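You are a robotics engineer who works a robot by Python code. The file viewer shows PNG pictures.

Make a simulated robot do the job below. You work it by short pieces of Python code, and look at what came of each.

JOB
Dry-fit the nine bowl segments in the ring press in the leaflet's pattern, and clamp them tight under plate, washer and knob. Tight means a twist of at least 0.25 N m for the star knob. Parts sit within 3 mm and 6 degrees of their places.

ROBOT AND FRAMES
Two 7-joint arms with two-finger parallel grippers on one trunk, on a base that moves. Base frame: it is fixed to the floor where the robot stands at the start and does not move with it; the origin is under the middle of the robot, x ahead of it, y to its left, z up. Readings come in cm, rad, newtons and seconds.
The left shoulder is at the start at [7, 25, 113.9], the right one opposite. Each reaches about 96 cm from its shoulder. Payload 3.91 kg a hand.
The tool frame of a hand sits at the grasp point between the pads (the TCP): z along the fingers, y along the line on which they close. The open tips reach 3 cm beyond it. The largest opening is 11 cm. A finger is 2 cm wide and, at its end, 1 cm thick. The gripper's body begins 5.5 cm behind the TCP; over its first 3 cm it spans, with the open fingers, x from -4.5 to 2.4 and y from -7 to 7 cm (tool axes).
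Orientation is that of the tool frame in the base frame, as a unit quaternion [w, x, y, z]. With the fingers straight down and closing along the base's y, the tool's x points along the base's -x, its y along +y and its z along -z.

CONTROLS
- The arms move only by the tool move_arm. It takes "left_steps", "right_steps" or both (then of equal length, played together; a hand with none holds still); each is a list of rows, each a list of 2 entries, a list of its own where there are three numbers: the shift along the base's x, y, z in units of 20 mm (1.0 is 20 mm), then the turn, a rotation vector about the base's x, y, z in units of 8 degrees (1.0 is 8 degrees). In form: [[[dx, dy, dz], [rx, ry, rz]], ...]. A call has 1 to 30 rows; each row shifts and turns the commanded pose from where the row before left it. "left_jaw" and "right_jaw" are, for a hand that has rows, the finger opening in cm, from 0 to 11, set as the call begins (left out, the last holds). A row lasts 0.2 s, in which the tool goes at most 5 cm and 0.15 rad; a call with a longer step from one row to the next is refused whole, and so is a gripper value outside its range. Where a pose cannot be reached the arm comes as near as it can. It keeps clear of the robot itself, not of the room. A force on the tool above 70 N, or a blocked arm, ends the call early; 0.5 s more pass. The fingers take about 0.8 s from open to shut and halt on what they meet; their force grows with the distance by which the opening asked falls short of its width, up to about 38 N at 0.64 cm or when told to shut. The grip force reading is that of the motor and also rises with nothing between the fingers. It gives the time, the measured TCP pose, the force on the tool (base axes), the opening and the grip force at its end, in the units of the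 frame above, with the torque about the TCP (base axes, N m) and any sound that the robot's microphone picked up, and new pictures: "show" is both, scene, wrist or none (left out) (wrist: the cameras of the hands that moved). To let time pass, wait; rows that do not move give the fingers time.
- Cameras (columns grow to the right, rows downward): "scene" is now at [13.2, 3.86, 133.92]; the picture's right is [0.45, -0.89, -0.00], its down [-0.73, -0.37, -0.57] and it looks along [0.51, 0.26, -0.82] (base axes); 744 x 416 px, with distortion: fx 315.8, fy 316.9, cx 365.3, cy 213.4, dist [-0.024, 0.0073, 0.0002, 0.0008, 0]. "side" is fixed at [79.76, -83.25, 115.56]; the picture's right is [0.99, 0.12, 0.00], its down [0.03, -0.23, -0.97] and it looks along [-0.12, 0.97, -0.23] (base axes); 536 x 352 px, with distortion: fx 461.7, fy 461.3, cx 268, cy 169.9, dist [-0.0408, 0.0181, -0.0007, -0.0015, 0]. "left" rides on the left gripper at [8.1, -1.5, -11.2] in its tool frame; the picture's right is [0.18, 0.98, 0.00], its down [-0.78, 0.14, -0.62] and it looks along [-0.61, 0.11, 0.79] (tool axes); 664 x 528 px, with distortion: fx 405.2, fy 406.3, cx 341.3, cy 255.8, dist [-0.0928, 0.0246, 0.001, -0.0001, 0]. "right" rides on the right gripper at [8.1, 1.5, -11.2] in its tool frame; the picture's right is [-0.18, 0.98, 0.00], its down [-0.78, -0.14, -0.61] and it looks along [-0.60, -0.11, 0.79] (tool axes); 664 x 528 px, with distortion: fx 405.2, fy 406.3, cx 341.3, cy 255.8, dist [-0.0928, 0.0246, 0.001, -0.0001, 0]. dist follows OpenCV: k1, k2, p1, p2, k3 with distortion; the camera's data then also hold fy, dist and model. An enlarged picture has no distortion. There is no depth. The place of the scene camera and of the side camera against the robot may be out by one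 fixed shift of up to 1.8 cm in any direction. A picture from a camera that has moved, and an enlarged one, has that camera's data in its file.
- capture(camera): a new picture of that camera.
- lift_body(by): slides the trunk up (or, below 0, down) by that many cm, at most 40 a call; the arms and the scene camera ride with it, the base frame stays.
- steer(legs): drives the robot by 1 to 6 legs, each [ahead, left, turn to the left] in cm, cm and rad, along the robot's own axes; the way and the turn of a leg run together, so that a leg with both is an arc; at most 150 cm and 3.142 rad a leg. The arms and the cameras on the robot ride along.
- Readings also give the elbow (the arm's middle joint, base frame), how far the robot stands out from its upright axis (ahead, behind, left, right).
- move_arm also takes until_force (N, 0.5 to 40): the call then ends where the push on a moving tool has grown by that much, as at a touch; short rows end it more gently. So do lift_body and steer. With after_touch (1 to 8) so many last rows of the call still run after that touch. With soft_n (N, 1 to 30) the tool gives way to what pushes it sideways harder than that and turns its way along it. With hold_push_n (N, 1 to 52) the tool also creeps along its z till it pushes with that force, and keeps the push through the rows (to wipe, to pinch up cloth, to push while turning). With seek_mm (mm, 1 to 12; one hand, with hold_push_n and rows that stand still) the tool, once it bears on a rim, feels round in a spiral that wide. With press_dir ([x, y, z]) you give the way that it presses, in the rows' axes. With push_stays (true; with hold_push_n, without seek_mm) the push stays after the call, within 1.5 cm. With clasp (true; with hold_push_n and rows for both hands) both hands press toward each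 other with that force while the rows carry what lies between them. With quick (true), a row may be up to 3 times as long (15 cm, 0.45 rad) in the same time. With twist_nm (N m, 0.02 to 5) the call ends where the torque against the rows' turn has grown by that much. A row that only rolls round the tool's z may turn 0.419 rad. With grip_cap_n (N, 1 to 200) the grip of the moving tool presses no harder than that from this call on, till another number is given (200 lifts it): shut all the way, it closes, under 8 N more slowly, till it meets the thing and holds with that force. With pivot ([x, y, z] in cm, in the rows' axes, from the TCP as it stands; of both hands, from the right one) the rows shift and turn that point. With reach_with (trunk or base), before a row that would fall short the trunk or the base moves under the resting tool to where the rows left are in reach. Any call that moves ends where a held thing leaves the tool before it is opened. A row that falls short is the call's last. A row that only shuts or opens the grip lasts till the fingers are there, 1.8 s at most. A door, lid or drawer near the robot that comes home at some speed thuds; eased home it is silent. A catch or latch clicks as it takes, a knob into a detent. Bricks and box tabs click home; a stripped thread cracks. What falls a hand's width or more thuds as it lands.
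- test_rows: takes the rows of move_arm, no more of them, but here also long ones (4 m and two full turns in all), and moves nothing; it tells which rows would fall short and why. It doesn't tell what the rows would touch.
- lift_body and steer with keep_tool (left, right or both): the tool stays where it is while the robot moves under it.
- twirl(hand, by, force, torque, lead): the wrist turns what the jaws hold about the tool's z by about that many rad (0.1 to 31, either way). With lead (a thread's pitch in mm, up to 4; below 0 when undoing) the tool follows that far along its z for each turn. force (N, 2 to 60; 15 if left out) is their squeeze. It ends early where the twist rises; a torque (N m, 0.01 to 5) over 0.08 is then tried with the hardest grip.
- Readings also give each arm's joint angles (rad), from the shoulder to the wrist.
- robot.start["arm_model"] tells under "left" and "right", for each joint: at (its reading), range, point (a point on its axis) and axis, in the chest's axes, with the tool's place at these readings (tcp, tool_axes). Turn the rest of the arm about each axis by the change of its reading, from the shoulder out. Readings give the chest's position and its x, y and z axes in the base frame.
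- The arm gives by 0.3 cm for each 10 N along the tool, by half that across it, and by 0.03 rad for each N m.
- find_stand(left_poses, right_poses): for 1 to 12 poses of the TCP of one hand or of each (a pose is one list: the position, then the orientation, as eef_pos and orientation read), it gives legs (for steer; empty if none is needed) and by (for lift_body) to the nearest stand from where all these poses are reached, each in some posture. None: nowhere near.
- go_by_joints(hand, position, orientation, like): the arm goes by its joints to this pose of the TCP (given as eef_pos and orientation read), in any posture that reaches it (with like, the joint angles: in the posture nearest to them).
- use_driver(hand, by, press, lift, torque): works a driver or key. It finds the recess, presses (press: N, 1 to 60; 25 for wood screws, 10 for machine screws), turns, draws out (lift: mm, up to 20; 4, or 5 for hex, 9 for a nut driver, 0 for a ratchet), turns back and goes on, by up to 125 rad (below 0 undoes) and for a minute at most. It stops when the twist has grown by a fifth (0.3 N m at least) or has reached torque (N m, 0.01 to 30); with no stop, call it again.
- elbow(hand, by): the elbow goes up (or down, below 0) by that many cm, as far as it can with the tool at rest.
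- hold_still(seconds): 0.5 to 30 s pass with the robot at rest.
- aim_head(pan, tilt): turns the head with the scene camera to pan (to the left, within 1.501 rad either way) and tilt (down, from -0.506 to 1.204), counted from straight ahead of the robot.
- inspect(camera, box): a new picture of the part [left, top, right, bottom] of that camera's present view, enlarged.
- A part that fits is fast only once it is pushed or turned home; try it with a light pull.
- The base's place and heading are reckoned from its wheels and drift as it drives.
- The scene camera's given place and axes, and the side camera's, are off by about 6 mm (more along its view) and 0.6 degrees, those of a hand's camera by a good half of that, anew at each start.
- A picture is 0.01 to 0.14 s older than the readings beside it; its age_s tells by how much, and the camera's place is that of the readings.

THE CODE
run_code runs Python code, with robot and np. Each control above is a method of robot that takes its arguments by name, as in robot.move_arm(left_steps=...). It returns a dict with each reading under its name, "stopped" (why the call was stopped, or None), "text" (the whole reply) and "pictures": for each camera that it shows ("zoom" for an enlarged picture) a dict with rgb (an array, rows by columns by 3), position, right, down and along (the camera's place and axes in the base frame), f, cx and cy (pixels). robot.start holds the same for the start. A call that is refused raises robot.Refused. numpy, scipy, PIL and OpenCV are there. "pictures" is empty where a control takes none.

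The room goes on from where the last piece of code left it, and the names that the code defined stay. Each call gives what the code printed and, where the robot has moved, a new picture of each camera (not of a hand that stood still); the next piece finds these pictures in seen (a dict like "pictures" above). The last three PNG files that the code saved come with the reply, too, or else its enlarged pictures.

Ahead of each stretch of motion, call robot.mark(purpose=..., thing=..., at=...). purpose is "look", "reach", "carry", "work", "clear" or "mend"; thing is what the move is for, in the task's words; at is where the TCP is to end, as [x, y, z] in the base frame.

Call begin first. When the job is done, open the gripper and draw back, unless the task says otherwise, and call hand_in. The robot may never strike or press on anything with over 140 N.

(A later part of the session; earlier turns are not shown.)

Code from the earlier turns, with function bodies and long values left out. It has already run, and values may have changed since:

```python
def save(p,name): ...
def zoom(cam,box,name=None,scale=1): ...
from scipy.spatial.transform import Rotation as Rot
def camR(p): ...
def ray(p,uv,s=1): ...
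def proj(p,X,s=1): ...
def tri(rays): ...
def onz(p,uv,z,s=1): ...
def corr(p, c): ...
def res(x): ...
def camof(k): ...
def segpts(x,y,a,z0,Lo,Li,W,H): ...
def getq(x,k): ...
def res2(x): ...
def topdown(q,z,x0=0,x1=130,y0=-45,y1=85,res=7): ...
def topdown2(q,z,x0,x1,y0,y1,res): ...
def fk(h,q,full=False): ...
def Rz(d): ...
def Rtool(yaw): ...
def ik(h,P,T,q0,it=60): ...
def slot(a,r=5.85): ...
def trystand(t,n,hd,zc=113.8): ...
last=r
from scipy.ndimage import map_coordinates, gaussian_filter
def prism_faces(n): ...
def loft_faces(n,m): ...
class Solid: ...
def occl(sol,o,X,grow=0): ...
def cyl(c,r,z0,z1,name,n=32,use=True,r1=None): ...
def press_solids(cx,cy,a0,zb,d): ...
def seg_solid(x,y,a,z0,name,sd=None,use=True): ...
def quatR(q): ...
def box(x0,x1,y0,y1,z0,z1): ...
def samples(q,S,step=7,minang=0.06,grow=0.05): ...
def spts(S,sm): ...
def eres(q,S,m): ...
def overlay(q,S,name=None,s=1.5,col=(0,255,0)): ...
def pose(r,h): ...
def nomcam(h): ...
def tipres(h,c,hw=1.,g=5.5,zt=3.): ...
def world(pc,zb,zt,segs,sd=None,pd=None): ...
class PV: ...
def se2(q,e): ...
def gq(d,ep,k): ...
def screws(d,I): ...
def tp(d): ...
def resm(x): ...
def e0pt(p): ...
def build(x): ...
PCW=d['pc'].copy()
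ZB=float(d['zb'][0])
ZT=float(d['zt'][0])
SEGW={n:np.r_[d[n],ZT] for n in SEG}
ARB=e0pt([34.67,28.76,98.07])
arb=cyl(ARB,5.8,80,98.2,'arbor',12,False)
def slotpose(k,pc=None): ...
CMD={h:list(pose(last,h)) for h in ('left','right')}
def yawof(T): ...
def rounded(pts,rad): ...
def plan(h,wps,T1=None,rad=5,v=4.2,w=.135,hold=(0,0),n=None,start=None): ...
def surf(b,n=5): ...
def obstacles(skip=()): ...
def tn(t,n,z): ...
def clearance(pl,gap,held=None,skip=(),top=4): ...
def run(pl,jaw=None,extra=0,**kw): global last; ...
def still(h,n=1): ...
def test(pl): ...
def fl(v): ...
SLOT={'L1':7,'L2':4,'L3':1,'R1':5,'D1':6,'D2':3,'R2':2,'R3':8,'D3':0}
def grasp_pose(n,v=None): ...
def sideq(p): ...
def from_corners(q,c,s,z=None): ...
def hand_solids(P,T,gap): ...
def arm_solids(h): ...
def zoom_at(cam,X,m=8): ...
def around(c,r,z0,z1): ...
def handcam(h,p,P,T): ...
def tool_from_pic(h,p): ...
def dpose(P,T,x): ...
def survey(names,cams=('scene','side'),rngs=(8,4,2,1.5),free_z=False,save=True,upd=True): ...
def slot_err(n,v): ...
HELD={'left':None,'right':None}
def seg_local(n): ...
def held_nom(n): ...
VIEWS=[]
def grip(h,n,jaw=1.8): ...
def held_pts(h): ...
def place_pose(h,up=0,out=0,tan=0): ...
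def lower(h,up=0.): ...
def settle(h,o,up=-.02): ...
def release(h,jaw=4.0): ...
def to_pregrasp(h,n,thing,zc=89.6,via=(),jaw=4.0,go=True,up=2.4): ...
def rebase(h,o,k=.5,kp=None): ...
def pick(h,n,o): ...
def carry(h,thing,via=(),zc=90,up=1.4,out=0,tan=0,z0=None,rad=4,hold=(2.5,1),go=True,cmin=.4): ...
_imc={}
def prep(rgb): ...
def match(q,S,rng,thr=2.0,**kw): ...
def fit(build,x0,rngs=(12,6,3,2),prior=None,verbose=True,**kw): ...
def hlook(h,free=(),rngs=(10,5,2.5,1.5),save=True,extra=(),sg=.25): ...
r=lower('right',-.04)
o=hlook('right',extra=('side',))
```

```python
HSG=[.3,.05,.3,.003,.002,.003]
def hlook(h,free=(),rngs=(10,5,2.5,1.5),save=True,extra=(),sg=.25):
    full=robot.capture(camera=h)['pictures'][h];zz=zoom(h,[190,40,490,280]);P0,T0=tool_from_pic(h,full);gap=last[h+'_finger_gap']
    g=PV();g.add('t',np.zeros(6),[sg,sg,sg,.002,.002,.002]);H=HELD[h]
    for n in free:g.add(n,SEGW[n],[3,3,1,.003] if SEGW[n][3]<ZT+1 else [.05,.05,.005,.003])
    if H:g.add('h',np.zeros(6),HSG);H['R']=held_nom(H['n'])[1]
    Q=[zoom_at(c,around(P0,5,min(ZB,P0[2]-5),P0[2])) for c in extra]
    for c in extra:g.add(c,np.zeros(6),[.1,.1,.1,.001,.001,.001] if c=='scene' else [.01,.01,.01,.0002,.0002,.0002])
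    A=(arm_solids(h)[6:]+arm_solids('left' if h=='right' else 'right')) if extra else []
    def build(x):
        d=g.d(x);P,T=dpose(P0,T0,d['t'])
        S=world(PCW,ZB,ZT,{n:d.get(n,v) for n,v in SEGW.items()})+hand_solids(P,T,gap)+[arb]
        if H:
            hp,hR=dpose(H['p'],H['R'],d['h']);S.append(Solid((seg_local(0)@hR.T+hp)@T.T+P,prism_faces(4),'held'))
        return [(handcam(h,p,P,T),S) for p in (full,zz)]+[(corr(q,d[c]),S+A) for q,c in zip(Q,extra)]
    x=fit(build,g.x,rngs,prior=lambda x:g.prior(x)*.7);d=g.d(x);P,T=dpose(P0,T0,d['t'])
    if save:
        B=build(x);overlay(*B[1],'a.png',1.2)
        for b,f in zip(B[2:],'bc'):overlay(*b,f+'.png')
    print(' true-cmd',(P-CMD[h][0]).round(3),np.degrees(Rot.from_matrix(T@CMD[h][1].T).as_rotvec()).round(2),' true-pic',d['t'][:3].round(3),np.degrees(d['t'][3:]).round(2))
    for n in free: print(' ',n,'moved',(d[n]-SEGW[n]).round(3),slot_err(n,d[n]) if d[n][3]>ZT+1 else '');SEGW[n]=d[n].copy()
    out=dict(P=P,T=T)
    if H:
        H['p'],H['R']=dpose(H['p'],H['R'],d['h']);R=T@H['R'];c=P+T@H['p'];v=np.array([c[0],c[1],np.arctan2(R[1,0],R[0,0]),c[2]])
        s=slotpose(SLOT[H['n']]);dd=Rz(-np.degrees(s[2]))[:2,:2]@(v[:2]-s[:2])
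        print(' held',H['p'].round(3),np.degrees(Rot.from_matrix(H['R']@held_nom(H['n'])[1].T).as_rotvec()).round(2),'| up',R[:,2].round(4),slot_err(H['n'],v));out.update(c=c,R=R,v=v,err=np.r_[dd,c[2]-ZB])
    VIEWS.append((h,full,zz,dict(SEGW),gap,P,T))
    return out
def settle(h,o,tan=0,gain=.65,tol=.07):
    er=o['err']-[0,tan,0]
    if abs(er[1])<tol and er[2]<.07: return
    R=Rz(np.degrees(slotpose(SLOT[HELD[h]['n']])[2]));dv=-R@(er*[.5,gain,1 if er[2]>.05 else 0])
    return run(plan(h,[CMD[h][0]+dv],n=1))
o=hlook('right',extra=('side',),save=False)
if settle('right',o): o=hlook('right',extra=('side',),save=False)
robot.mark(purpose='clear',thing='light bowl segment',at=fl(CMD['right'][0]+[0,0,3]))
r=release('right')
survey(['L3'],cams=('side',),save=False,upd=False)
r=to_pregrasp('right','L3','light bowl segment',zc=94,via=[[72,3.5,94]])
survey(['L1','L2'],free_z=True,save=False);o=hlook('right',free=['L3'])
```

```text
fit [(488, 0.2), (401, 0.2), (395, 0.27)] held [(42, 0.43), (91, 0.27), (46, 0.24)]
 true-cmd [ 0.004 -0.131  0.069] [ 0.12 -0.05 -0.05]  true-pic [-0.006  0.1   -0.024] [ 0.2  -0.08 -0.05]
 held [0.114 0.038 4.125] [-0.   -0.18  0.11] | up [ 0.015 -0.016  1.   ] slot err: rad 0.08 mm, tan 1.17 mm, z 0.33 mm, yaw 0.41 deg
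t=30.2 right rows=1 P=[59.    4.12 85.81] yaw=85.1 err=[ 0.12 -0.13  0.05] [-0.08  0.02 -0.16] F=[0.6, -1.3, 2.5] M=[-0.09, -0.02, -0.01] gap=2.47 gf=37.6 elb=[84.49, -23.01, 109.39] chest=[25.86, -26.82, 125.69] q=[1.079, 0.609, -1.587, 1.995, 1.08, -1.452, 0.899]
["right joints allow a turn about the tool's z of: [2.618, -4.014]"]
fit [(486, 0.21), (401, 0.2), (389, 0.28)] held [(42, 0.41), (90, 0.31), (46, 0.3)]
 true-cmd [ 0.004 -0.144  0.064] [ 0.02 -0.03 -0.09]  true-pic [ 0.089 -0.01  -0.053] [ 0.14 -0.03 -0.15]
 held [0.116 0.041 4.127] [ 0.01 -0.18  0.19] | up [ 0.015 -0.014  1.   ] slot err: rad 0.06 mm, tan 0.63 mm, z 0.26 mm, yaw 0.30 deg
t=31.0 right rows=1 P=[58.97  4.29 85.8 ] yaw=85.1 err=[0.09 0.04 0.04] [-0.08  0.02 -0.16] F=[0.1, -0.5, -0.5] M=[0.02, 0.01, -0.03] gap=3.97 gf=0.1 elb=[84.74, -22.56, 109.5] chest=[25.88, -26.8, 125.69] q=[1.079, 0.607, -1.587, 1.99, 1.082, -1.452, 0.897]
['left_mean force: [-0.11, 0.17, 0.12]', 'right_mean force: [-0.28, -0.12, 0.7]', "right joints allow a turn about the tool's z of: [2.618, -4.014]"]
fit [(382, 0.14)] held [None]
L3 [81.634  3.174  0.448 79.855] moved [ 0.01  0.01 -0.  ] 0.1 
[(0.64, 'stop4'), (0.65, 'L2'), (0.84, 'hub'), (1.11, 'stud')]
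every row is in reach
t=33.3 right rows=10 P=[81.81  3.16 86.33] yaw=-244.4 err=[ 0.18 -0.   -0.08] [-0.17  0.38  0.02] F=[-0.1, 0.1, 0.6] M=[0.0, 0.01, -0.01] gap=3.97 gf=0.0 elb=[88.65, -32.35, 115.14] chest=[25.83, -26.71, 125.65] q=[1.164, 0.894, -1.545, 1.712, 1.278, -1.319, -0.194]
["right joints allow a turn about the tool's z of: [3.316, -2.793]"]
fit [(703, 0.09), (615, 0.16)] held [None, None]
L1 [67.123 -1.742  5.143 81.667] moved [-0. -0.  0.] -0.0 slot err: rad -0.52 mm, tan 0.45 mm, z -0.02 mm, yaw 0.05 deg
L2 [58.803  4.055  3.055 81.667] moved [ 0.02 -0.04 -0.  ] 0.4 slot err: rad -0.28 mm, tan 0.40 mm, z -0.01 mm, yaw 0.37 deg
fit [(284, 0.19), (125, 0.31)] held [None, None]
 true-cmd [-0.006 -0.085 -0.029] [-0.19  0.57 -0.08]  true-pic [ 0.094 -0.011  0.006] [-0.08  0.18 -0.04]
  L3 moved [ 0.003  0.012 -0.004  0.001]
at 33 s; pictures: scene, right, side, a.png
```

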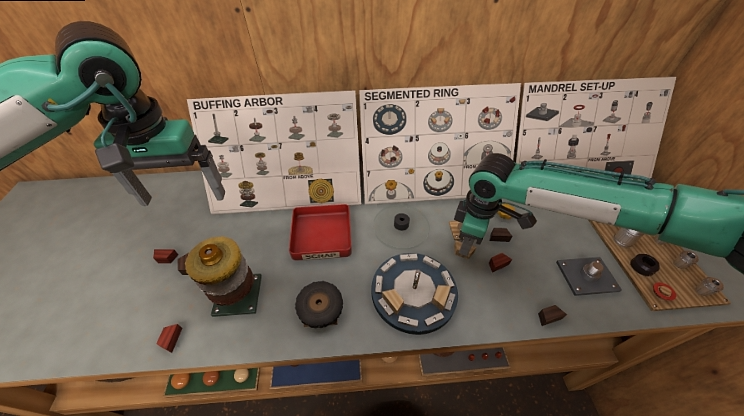

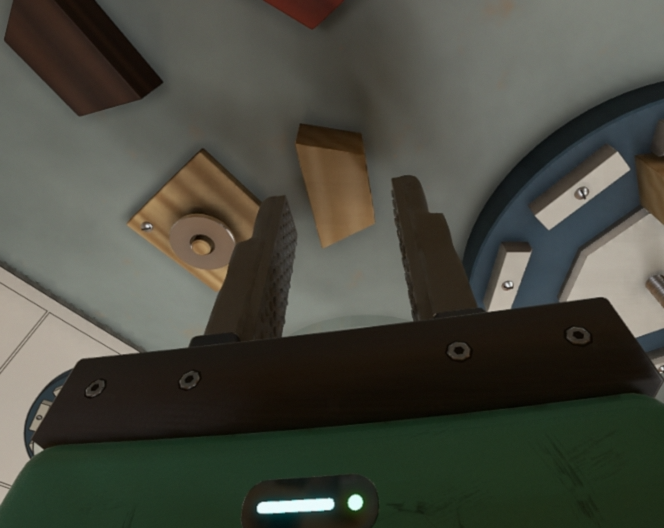

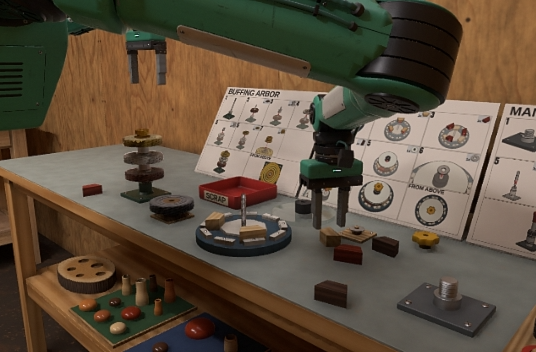

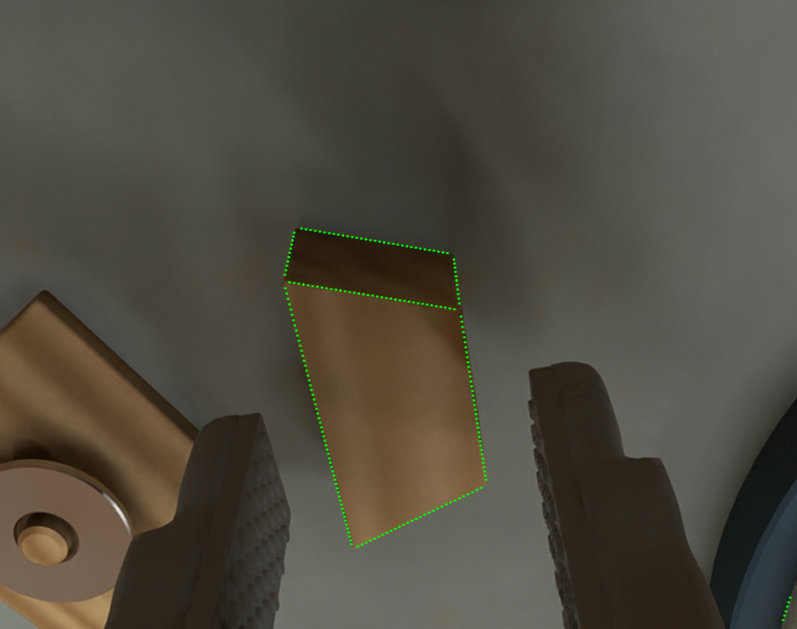

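```python
WV=[handcam('right',zoom('right',[140,185,270,290]),o['P'],o['T'])]
TAN=.04
def place_pose(h,up=0,out=0,tan=0):
    H=HELD[h];s=slotpose(SLOT[H['n']]);R=Rz(np.degrees(s[2]));T=R@H['R'].T
    return np.array([s[0],s[1],ZB+up])+R@[out,tan+TAN,0]-T@H['p'],T
pick('right','L3',o)
r=carry('right','light bowl segment',zc=89.3,rad=3)
if r:
    o=hlook('right',extra=('side',),save=False)
    if np.abs(o['err'][:2]).max()<.3:
        rebase('right',o);r=lower('right',-.03);o=hlook('right',extra=('side',))
```

```text
t=34.3 right rows=3 P=[81.78  3.11 84.08] yaw=-244.7 err=[ 0.15 -0.07  0.07] [-0.06 -0.1  -0.02] F=[-0.3, -0.1, -0.9] M=[0.01, 0.02, -0.01] gap=3.97 gf=0.0 elb=[88.36, -31.8, 114.31] chest=[25.84, -26.73, 125.65] q=[1.133, 0.876, -1.555, 1.682, 1.239, -1.286, -0.19]
["right joints allow a turn about the tool's z of: [3.316, -2.793]"]
t=34.9 right rows=1 P=[81.76  3.13 84.07] yaw=-244.7 err=[ 0.13 -0.05  0.06] [-0.06 -0.1  -0.02] F=[-0.3, -0.1, 0.8] M=[0.0, 0.0, -0.02] gap=2.46 gf=27.5 elb=[88.47, -31.85, 114.16] chest=[25.84, -26.72, 125.65] q=[1.131, 0.874, -1.555, 1.682, 1.241, -1.288, -0.19]
['left_mean force: [0.01, 0.1, 0.24]', 'right_mean force: [0.2, -0.21, 0.13]', "right joints allow a turn about the tool's z of: [3.316, -2.793]"]
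[(0.54, 'stop1'), (0.62, 'stop2'), (0.68, 'stop0'), (0.82, 'hub'), (1.4, 'base'), (2.2, 'stud')]
every row is in reach
t=36.9 right rows=8 P=[68.11  8.38 87.29] yaw=-215.0 err=[0.09 0.   0.07] [-0.03 -0.11  0.33] F=[0.1, 1.0, -0.1] M=[-0.02, 0.01, 0.03] gap=2.45 gf=37.5 elb=[86.24, -23.27, 113.76] chest=[25.8, -26.76, 125.68] q=[1.197, 0.658, -1.602, 1.812, 1.211, -1.395, -0.367]
["right joints allow a turn about the tool's z of: [3.84, -2.618]"]
fit [(439, 0.23), (405, 0.18), (419, 0.2)] held [(43, 0.42), (90, 0.45), (53, 0.27)]
 true-cmd [-0.093 -0.053 -0.035] [-0.19 -0.1   0.22]  true-pic [ 0.087 -0.018  0.002] [-0.17  0.16  0.02]
 held [-0.057  0.03   4.124] [ 0.03 -0.19  0.09] | up [0.001 0.001 1.   ] slot err: rad -1.35 mm, tan 1.28 mm, z 13.90 mm, yaw 0.14 deg
t=38.4 right rows=6 P=[68.1   8.4  85.85] yaw=-215.2 err=[0.02 0.02 0.09] [0.1  0.02 0.1 ] F=[0.5, 0.3, 0.7] M=[0.04, 0.04, -0.02] gap=2.45 gf=37.5 elb=[86.28, -22.81, 113.35] chest=[25.78, -26.77, 125.69] q=[1.192, 0.651, -1.628, 1.787, 1.203, -1.363, -0.372]
["right joints allow a turn about the tool's z of: [3.84, -2.618]"]
fit [(372, 0.24), (413, 0.2), (447, 0.21)] held [(43, 0.34), (92, 0.27), (42, 0.33)]
 true-cmd [0.044 0.023 0.065] [-0.02  0.02  0.09]  true-pic [-0.035 -0.052  0.033] [-0.06  0.14  0.04]
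 held [-0.078  0.03   4.157] [ 0.03 -0.32 -0.02] | up [ 0.002 -0.001  1.   ] slot err: rad 0.42 mm, tan 0.39 mm, z 0.02 mm, yaw 0.20 deg
at 38 s; pictures: scene, right, side, a.png, b.png
```

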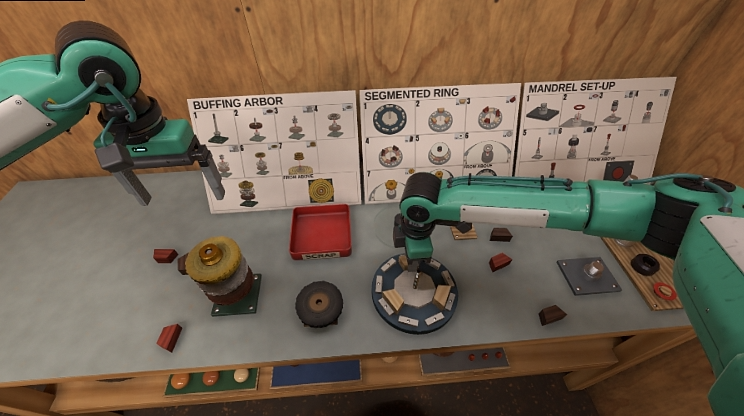

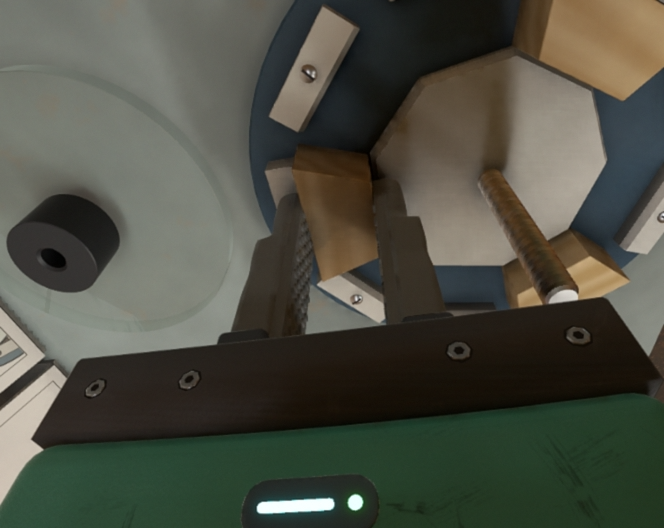

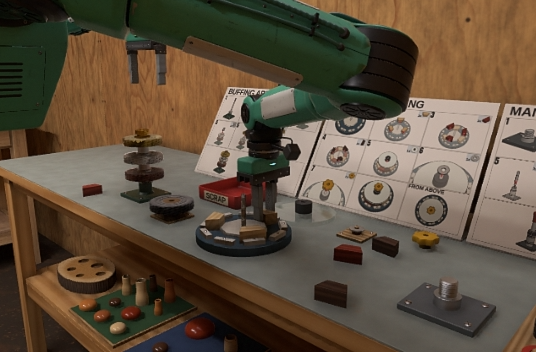

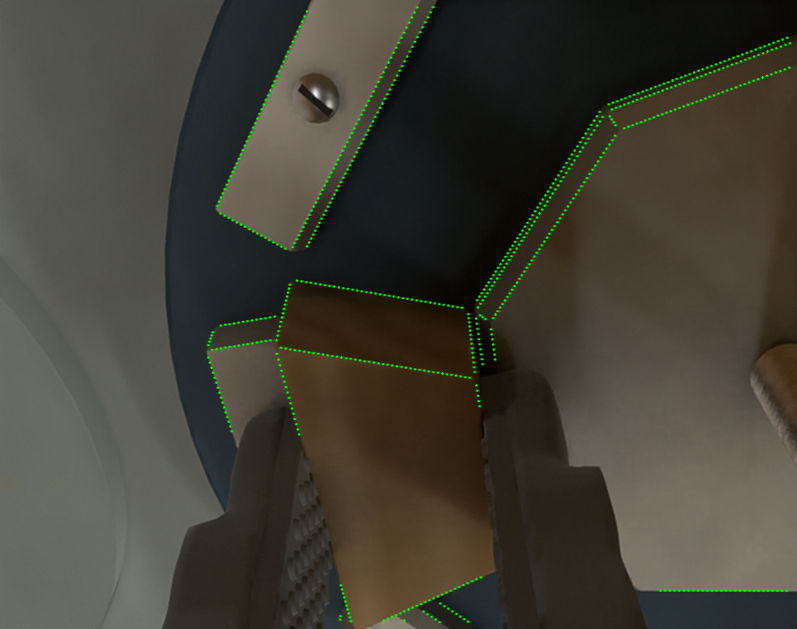

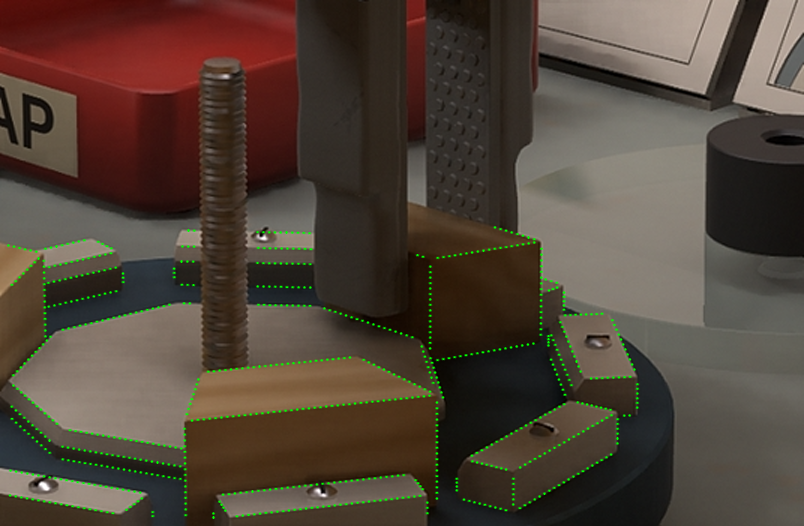

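```python
PLV=[handcam('right',zoom('right',[0,180,140,300]),o['P'],o['T'])];STV=[handcam('right',zoom('right',[460,160,610,310]),o['P'],o['T'])]
robot.mark(purpose='clear',thing='light bowl segment',at=fl(CMD['right'][0]+[0,0,3]))
r=release('right')
survey(['R1'],save=False)
r=to_pregrasp('right','R1','red bowl segment')
survey(['L1','L2','L3'],free_z=True,save=False);o=hlook('right',free=['R1'])
```

```text
t=39.1 right rows=1 P=[68.26  8.43 85.67] yaw=-215.2 err=[ 0.18  0.05 -0.09] [-0.01  0.06  0.1 ] F=[-0.5, 0.2, 0.6] M=[-0.01, 0.03, 0.03] gap=3.99 gf=0.0 elb=[86.28, -22.81, 113.35] chest=[25.79, -26.77, 125.68] q=[1.192, 0.651, -1.628, 1.784, 1.203, -1.361, -0.375]
['left_mean force: [0.02, 0.22, -0.17]', 'right_mean force: [-0.07, 0.14, 0.73]', "right joints allow a turn about the tool's z of: [3.84, -2.618]"]
fit [(630, 0.09), (352, 0.13)] held [None, None]
R1 [85.408 -4.374 -1.833 79.855] moved [ 0.   -0.01  0.  ] -0.1 
[(0.57, 'stop1'), (0.68, 'L3'), (0.86, 'hub'), (1.2, 'R1')]
every row is in reach
t=41.3 right rows=9 P=[85.58 -4.12 86.51] yaw=-195.1 err=[0.17 0.25 0.1 ] [-0.13 -0.1  -0.01] F=[-0.5, -0.1, 0.5] M=[0.01, -0.04, 0.05] gap=3.99 gf=0.0 elb=[89.19, -39.19, 118.48] chest=[25.88, -26.74, 125.77] q=[1.203, 1.082, -1.63, 1.799, 1.3, -1.241, -1.138]
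["right joints allow a turn about the tool's z of: [4.189, -1.745]"]
fit [(677, 0.09), (617, 0.16)] held [None, None]
L1 [67.123 -1.741  5.143 81.669] moved [0. 0. 0.] -0.0 slot err: rad -0.52 mm, tan 0.46 mm, z -0.00 mm, yaw 0.02 deg
L2 [58.803  4.055  3.055 81.666] moved [-0. -0. -0.] 0.0 slot err: rad -0.28 mm, tan 0.40 mm, z -0.02 mm, yaw 0.39 deg
L3 [68.053  8.413  0.955 81.659] moved [-0.    0.06 -0.01] 0.1 slot err: rad 0.46 mm, tan 0.36 mm, z -0.10 mm, yaw 0.09 deg
fit [(152, 0.3), (157, 0.25)] held [None, None]
 true-cmd [0.187 0.153 0.1  ] [-0.19  0.17  0.09]  true-pic [ 0.023 -0.057 -0.082] [-0.13  0.24  0.01]
  R1 moved [-0.006  0.001  0.001  0.001]
at 41 s; pictures: scene, right, side, a.png
```

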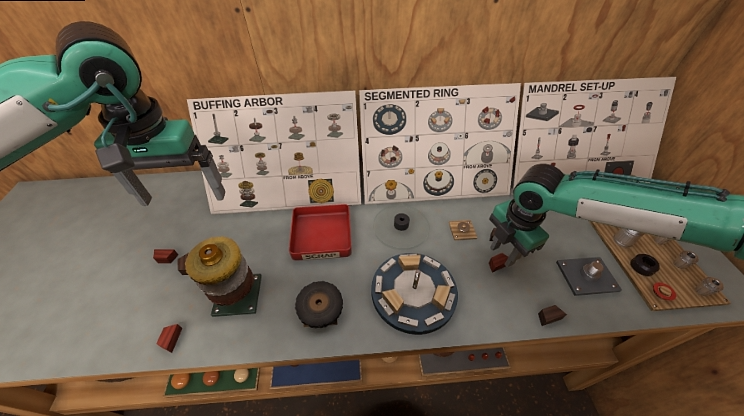

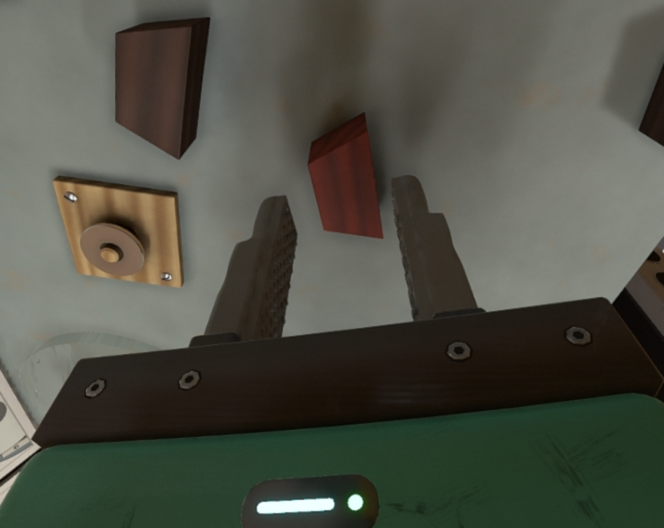

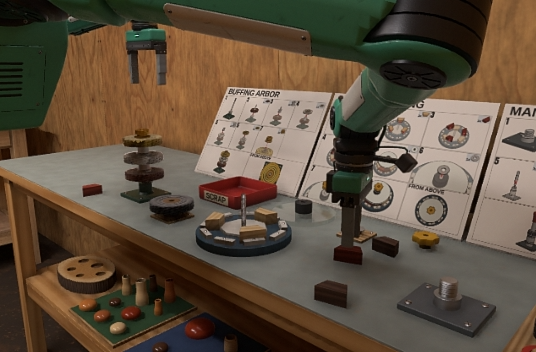

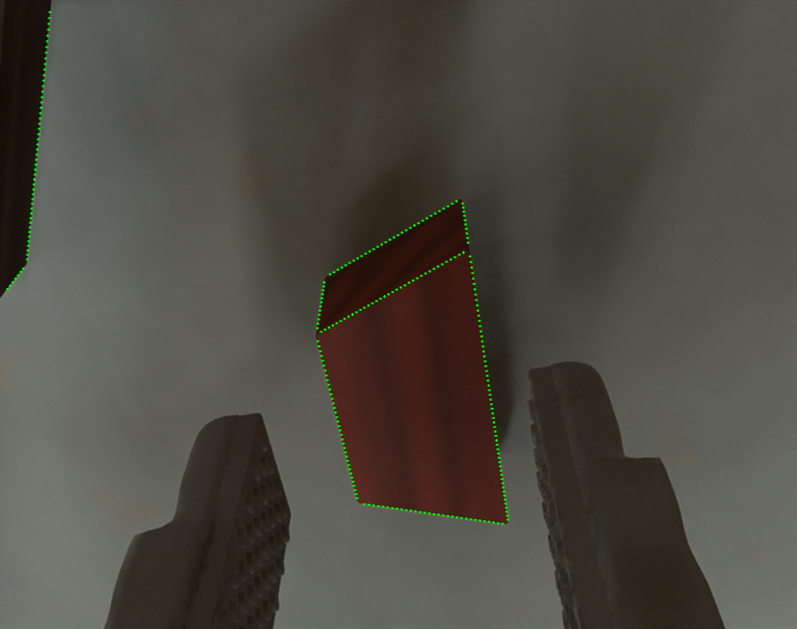

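```python
WV.append(handcam('right',zoom('right',[50,195,180,300]),o['P'],o['T']))
pick('right','R1',o)
r=carry('right','red bowl segment',via=[[66,-3.5,90.3]],zc=90.3,rad=3,tan=.5,cmin=.35)
if r: o=hlook('right',extra=('side','scene'))
```

```text
t=42.2 right rows=3 P=[85.4  -4.3  83.93] yaw=-195.2 err=[-0.    0.07 -0.08] [ 0.07 -0.36 -0.2 ] F=[0.2, -0.1, -0.3] M=[-0.03, 0.05, 0.03] gap=3.99 gf=0.0 elb=[89.04, -38.84, 116.98] chest=[25.88, -26.78, 125.77] q=[1.161, 1.065, -1.641, 1.777, 1.264, -1.196, -1.129]
["right joints allow a turn about the tool's z of: [4.189, -1.92]"]
t=42.8 right rows=1 P=[85.42 -4.32 83.95] yaw=-195.2 err=[ 0.02  0.05 -0.06] [ 0.08 -0.24 -0.2 ] F=[0.1, 0.7, 0.2] M=[0.02, 0.01, 0.0] gap=2.46 gf=27.9 elb=[89.19, -38.83, 117.35] chest=[25.88, -26.78, 125.77] q=[1.161, 1.066, -1.641, 1.777, 1.265, -1.196, -1.129]
['left_mean force: [-0.27, -0.05, 0.03]', 'right_mean force: [-0.21, -0.08, 0.15]', "right joints allow a turn about the tool's z of: [4.189, -1.92]"]
[(0.52, 'L2'), (0.54, 'stop5'), (0.54, 'stop6'), (0.82, 'hub'), (1.06, 'stop4'), (1.4, 'base')]
every row is in reach
t=45.5 right rows=11 P=[60.07 -0.34 87.2 ] yaw=-235.3 err=[-0.04 -0.09 -0.02] [ 0.   -0.    0.07] F=[-0.2, -0.4, -0.4] M=[0.03, 0.01, 0.0] gap=2.45 gf=37.4 elb=[86.29, -26.13, 110.86] chest=[25.76, -26.86, 125.59] q=[1.101, 0.709, -1.62, 2.124, 1.075, -1.464, 0.248]
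["right joints allow a turn about the tool's z of: [3.142, -3.491]"]
fit [(533, 0.15), (458, 0.27), (388, 0.22), (244, 0.09)] held [(42, 0.4), (90, 0.37), (51, 0.22), None]
 true-cmd [-0.061 -0.082 -0.053] [ 0.05  0.05 -0.06]  true-pic [-0.078  0.066 -0.039] [0.02 0.03 0.01]
 held [0.052 0.052 4.148] [-0.1   0.21  0.42] | up [0.    0.003 1.   ] slot err: rad 1.49 mm, tan 6.20 mm, z 13.49 mm, yaw -0.48 deg
at 45 s; pictures: scene, right, side, a.png, b.png, c.png
```

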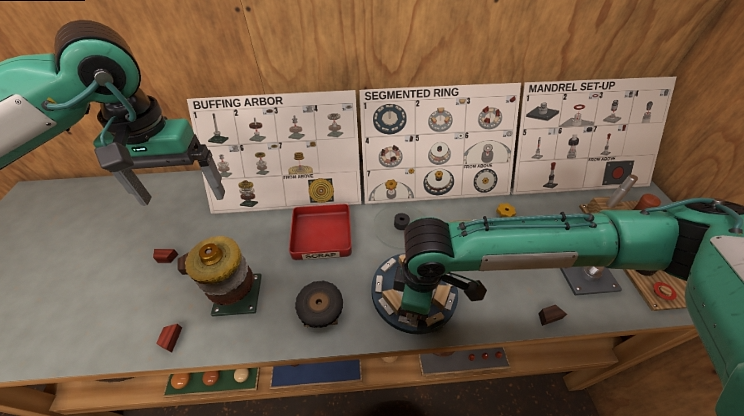

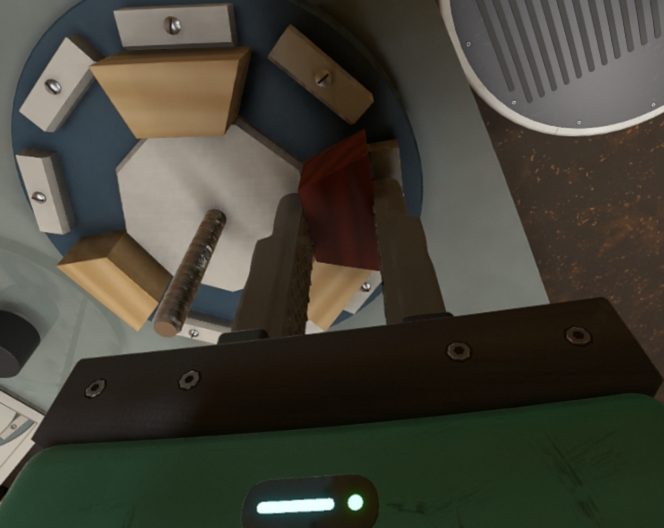

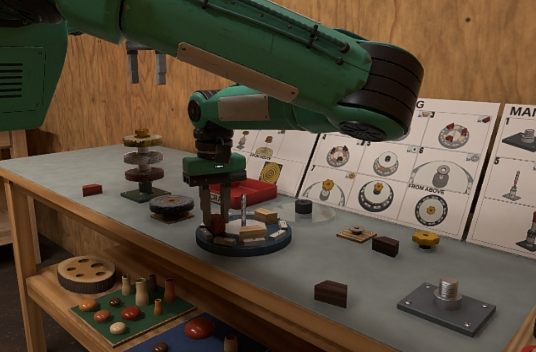

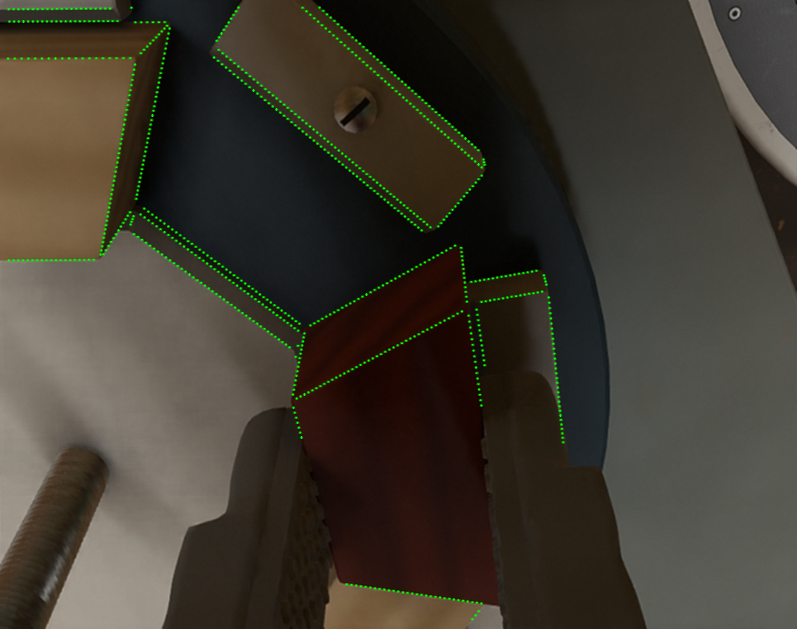

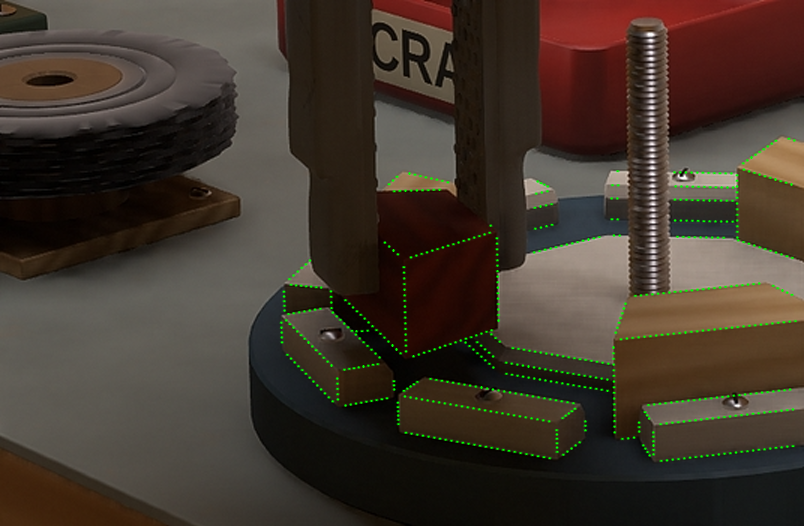

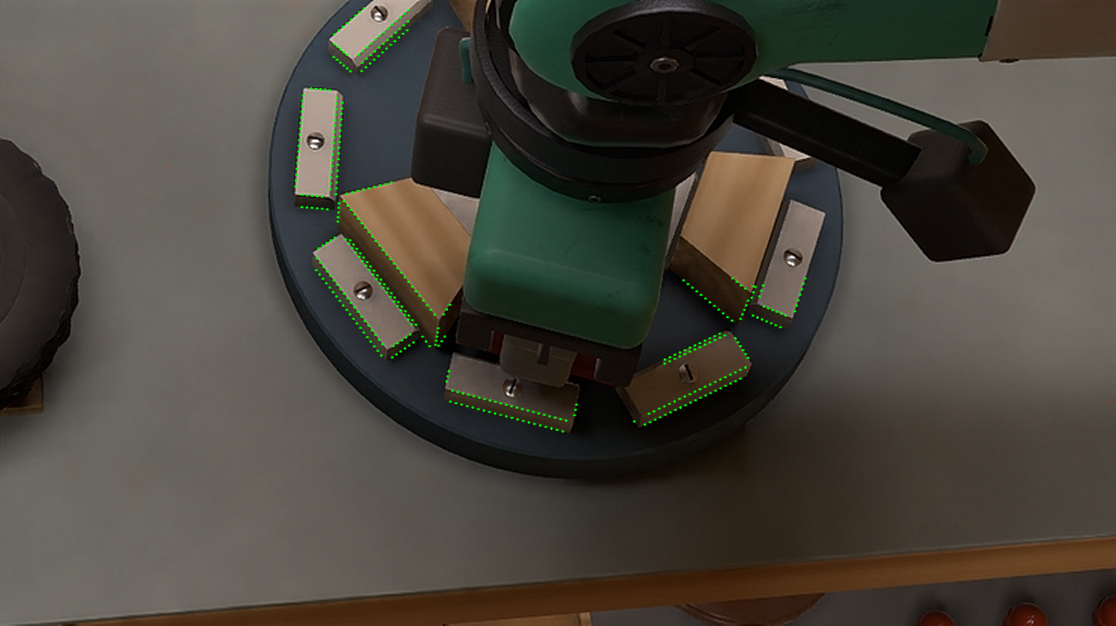

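```python
rebase('right',o);r=lower('right',-.03);o=hlook('right',free=['L2'],extra=('side',))
```

```text
t=46.9 right rows=6 P=[59.86  0.27 85.83] yaw=-234.9 err=[0.02 0.05 0.04] [-0.13 -0.34  0.  ] F=[-0.1, -1.1, 4.0] M=[-0.08, -0.01, 0.0] gap=2.45 gf=37.5 elb=[85.62, -25.56, 110.32] chest=[25.74, -26.84, 125.59] q=[1.084, 0.689, -1.63, 2.093, 1.051, -1.45, 0.237]
["right joints allow a turn about the tool's z of: [3.316, -3.491]"]
fit [(526, 0.16), (434, 0.26), (343, 0.23)] held [(41, 0.67), (89, 0.41), (38, 0.31)]
 true-cmd [-0.05  -0.029  0.045] [-0.06 -0.19  0.04]  true-pic [ 0.141 -0.087  0.019] [0.23 0.02 0.04]
  L2 moved [0.022 0.016 0.001 0.   ] slot err: rad -0.48 mm, tan 0.23 mm, z -0.02 mm, yaw 0.42 deg
 held [0.062 0.06  4.123] [0.19 0.25 0.42] | up [-0.008 -0.001  1.   ] slot err: rad 0.58 mm, tan 0.56 mm, z 0.40 mm, yaw 0.04 deg
at 47 s; pictures: scene, right, side, a.png, b.png
```

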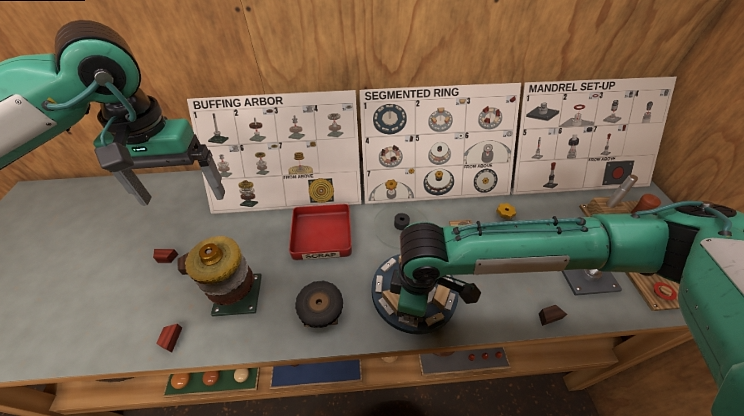

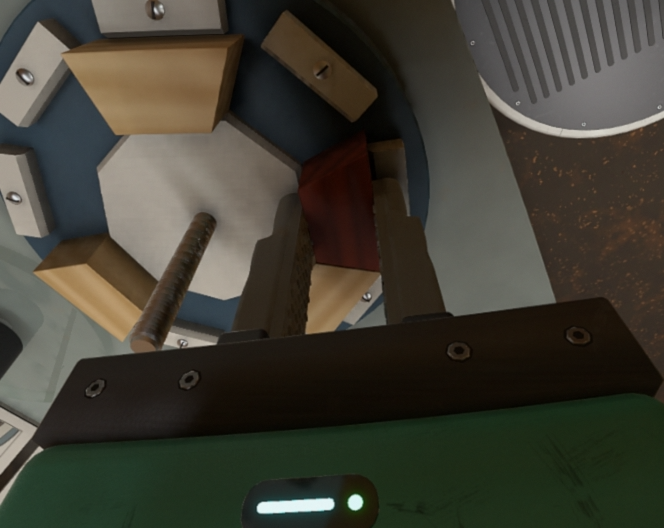

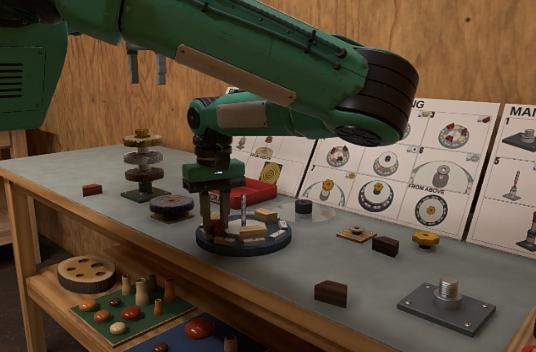

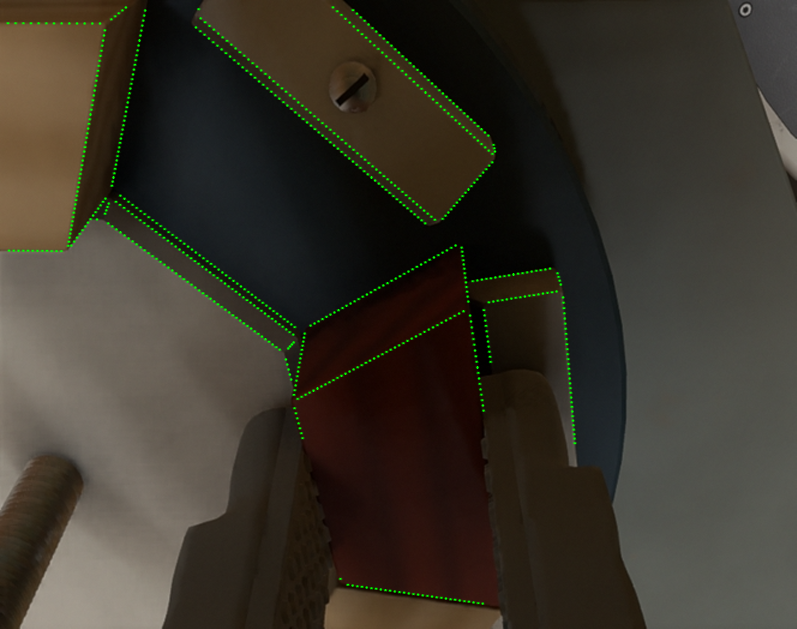

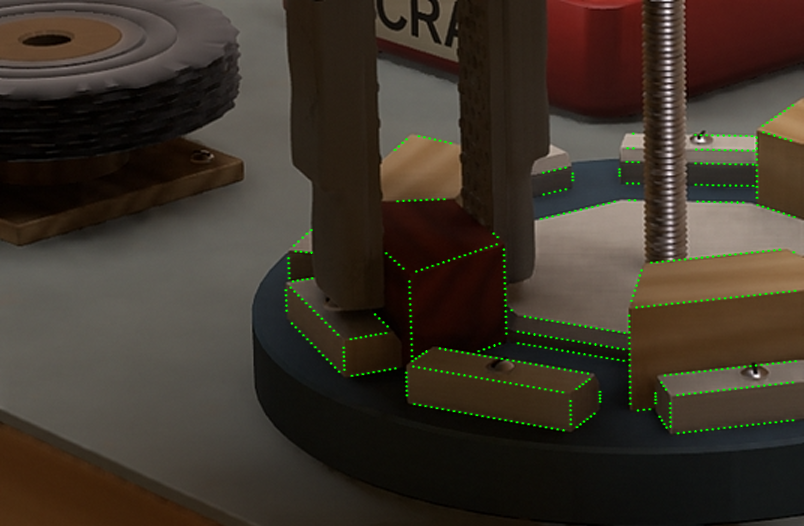

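```python
robot.mark(purpose='clear',thing='red bowl segment',at=fl(CMD['right'][0]+[0,0,3]))
r=release('right')
Pg,Tg=grasp_pose('D1');P0=CMD['right'][0]
pl=plan('right',[[P0[0],P0[1],90],Pg+[0,0,6]],Tg,rad=3,hold=(2.2,.5));c=clearance(pl,4.0,top=6);print(c)
if c[0][0]<.45:
    pl=plan('right',[[P0[0],P0[1],90],[65,-5.5,90],Pg+[0,0,6]],Tg,rad=3,hold=(2.2,.5));c=clearance(pl,4.0,top=6);print(c)
assert c[0][0]>.45
robot.mark(purpose='reach',thing='dark bowl segment',at=fl(Pg+[0,0,6]));r=run(pl)
survey(['L1','L2','L3','R1'],free_z=True)
def armcheck(pl):
    h=pl['h'];C=np.array(last['chest position']);A=np.array(last['chest axes']).T;q=np.array(last[h+'_joint angles']);out=[]
    for P,T in zip(pl['P'],pl['T']):
        q,er=ik(h,A.T@(P-C),A.T@T,q);pts=fk(h,q,True)[2]@A.T+C
        X=np.vstack([np.linspace(pts[1],pts[3],20),np.linspace(pts[3],pts[5],20)]);rr=np.linalg.norm(X[:,:2]-ARB[:2],axis=1)
        out.append((np.hypot(np.maximum(rr-5.5,0),np.maximum(X[:,2]-98.2,0)).min(),pts[3][2],er,*q))
    out=np.array(out);print('arm axis to arbor min %.1f, elbow z min %.1f, ik err %.3f'%(out[:,0].min(),out[:,1].min(),out[:,2].max()),'q end',q.round(2),'q min',out[:,3:].min(0).round(2),'max',out[:,3:].max(0).round(2))
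survey(['R2','R3'],cams=('scene',),save=False,upd=False)
o=hlook('left',save=False);rebase('left',o,kp=1)
Pg,Tg=grasp_pose('R2')
pl=plan('left',[Pg+[0,0,17],Pg+[0,0,2.6]],Tg,rad=10,hold=(0,3));print(clearance(pl,4.0),clearance(pl,11));armcheck(pl);test(pl)
```

```text
t=47.9 right rows=1 P=[59.88  0.26 85.87] yaw=-234.9 err=[0.04 0.04 0.08] [-0.13 -0.34  0.  ] F=[0.4, -0.3, -0.7] M=[-0.03, 0.01, 0.0] gap=3.97 gf=0.0 elb=[85.62, -25.56, 110.32] chest=[25.75, -26.84, 125.58] q=[1.084, 0.689, -1.63, 2.094, 1.052, -1.45, 0.237]
['left_mean force: [-0.21, 0.15, -0.19]', 'right_mean force: [0.07, -0.31, -0.1]', "right joints allow a turn about the tool's z of: [3.316, -3.491]"]
[(0.63, 'stop5'), (0.65, 'R1'), (0.92, 'hub'), (0.94, 'L2'), (1.12, 'stud'), (1.49, 'base')]
t=50.5 right rows=10 P=[ 82.68 -19.2   90.07] yaw=-203.2 err=[0.01 0.09 0.06] [ 0.31 -0.18 -0.22] F=[0.1, 1.1, 0.6] M=[-0.02, -0.03, -0.01] gap=3.97 gf=0.0 elb=[85.93, -53.53, 123.23] chest=[25.82, -26.92, 125.65] q=[1.138, 1.48, -1.623, 2.171, 1.246, -1.194, -1.012]
["right joints allow a turn about the tool's z of: [4.014, -1.92]"]
fit [(644, 0.08), (620, 0.14)] held [None, None]
L1 [67.123 -1.741  5.143 81.669] moved [-0. -0.  0.] -0.0 slot err: rad -0.52 mm, tan 0.45 mm, z 0.00 mm, yaw -0.01 deg
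L2 [58.799  4.064  3.049 81.672] moved [-0.03 -0.01  0.01] -0.4 slot err: rad -0.23 mm, tan 0.31 mm, z 0.03 mm, yaw 0.05 deg
L3 [68.053  8.413  0.956 81.659] moved [ 0.  0. -0.] 0.0 slot err: rad 0.46 mm, tan 0.35 mm, z -0.10 mm, yaw 0.11 deg
R1 [59.749  0.192  3.744 81.664] moved [-0.05 -0.01 -0.  ] -0.1 slot err: rad 0.43 mm, tan -0.24 mm, z -0.05 mm, yaw -0.14 deg
fit [(94, 0.06)] held [None]
R2 [23.841 49.441  0.869 79.855] moved [ 0.02 -0.06  0.  ] -0.1 
R3 [18.233 28.196 -0.739 79.855] moved [ 0.   -0.05  0.  ] 0.0 
fit [(45, 0.31), (91, 0.11)] held [None, None]
 true-cmd [0.205 0.05  0.105] [-0.01  0.24 -0.02]  true-pic [ 0.031 -0.009  0.079] [ 0.02  0.04 -0.  ]
[(1.4, 'R2'), (3.42, 'D3'), (5.23, 'arbor'), (11.9, 'leaflet')] [(4.17, 'R2'), (4.67, 'D3'), (5.23, 'arbor'), (8.83, 'leaflet')]
arm axis to arbor min 19.0, elbow z min 113.9, ik err 0.000 q end [ 1.04  0.96 -1.29  1.37 -1.83  1.36 -1.28] q min [ 1.04  0.89 -1.29  1.37 -1.83  1.36 -2.1 ] max [ 1.4   1.04 -1.21  1.95 -1.58  1.83 -1.27]
every row is in reach
at 51 s; pictures: scene, right, side, a.png, b.png
```

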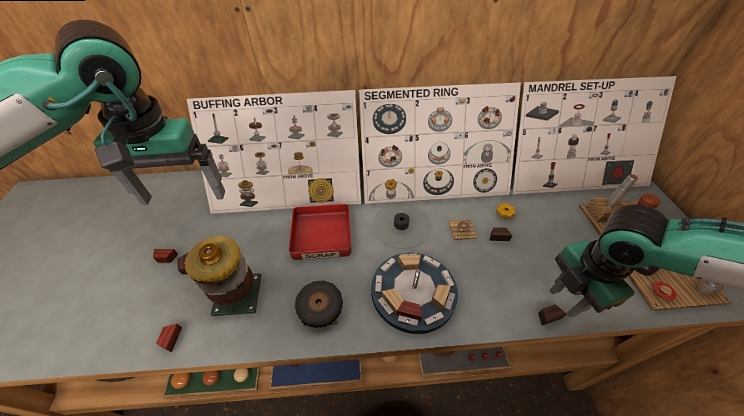

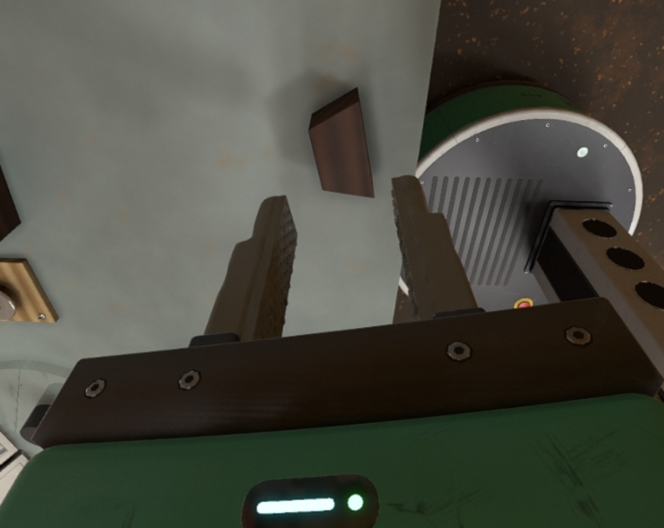

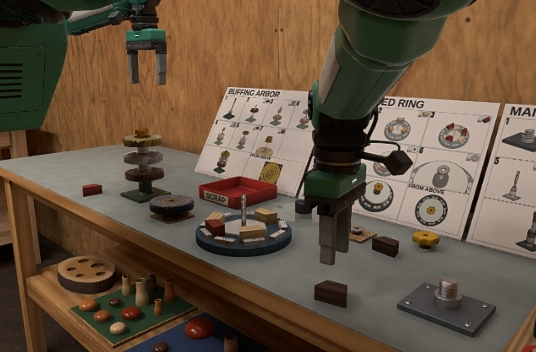

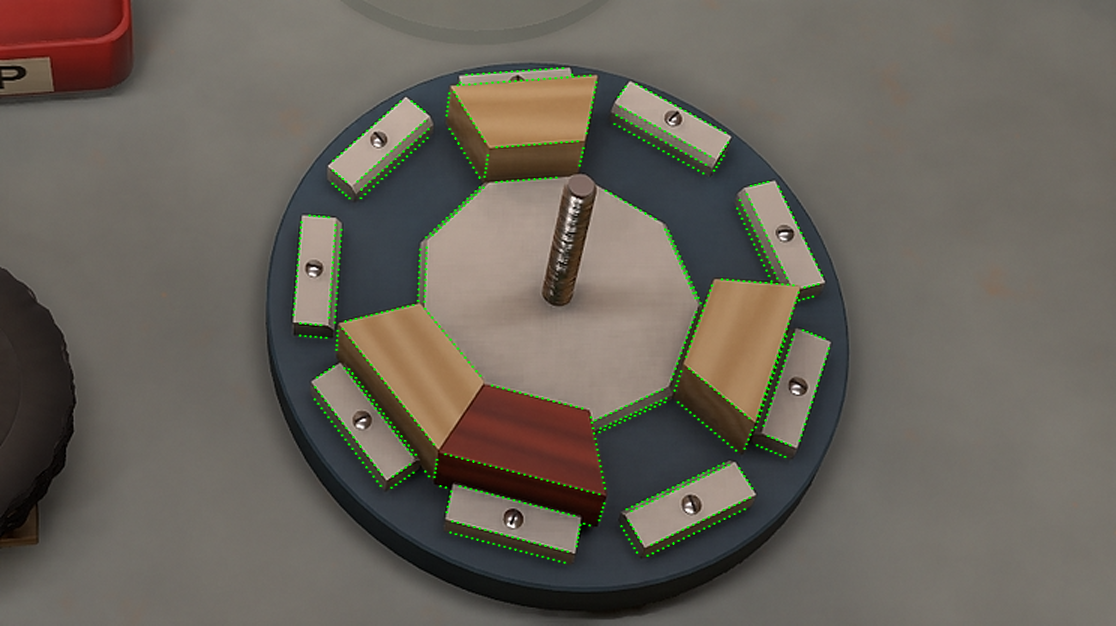

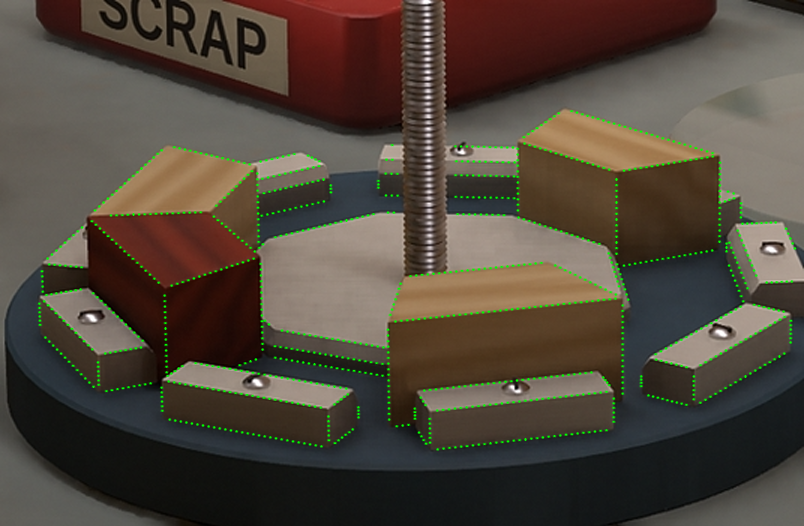

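```python
robot.mark(purpose='reach',thing='red bowl segment',at=fl(Pg));r=run(pl,4.0)
o=hlook('left',free=['R2'])
```

```text
t=54.7 left rows=15 P=[23.7  49.48 86.56] yaw=-220.5 err=[-0.12 -0.02 -0.05] [-0.22  0.08 -0.38] F=[0.2, -0.3, 0.2] M=[-0.01, -0.05, -0.04] gap=4.0 gf=0.0 elb=[-5.66, 27.95, 114.0] chest=[25.77, -26.92, 125.64] q=[1.042, 0.976, -1.286, 1.388, -1.827, 1.361, -1.278]
["left joints allow a turn about the tool's z of: [1.745, -4.363]"]
fit [(91, 0.39), (152, 0.17)] held [None, None]
 true-cmd [-0.083 -0.029 -0.193] [-0.28 -0.05 -0.29]  true-pic [ 0.073 -0.049 -0.008] [ 0.02 -0.06 -0.03]
  R2 moved [ 0.073 -0.019  0.002  0.   ]
at 55 s; pictures: scene, left, side, a.png
```

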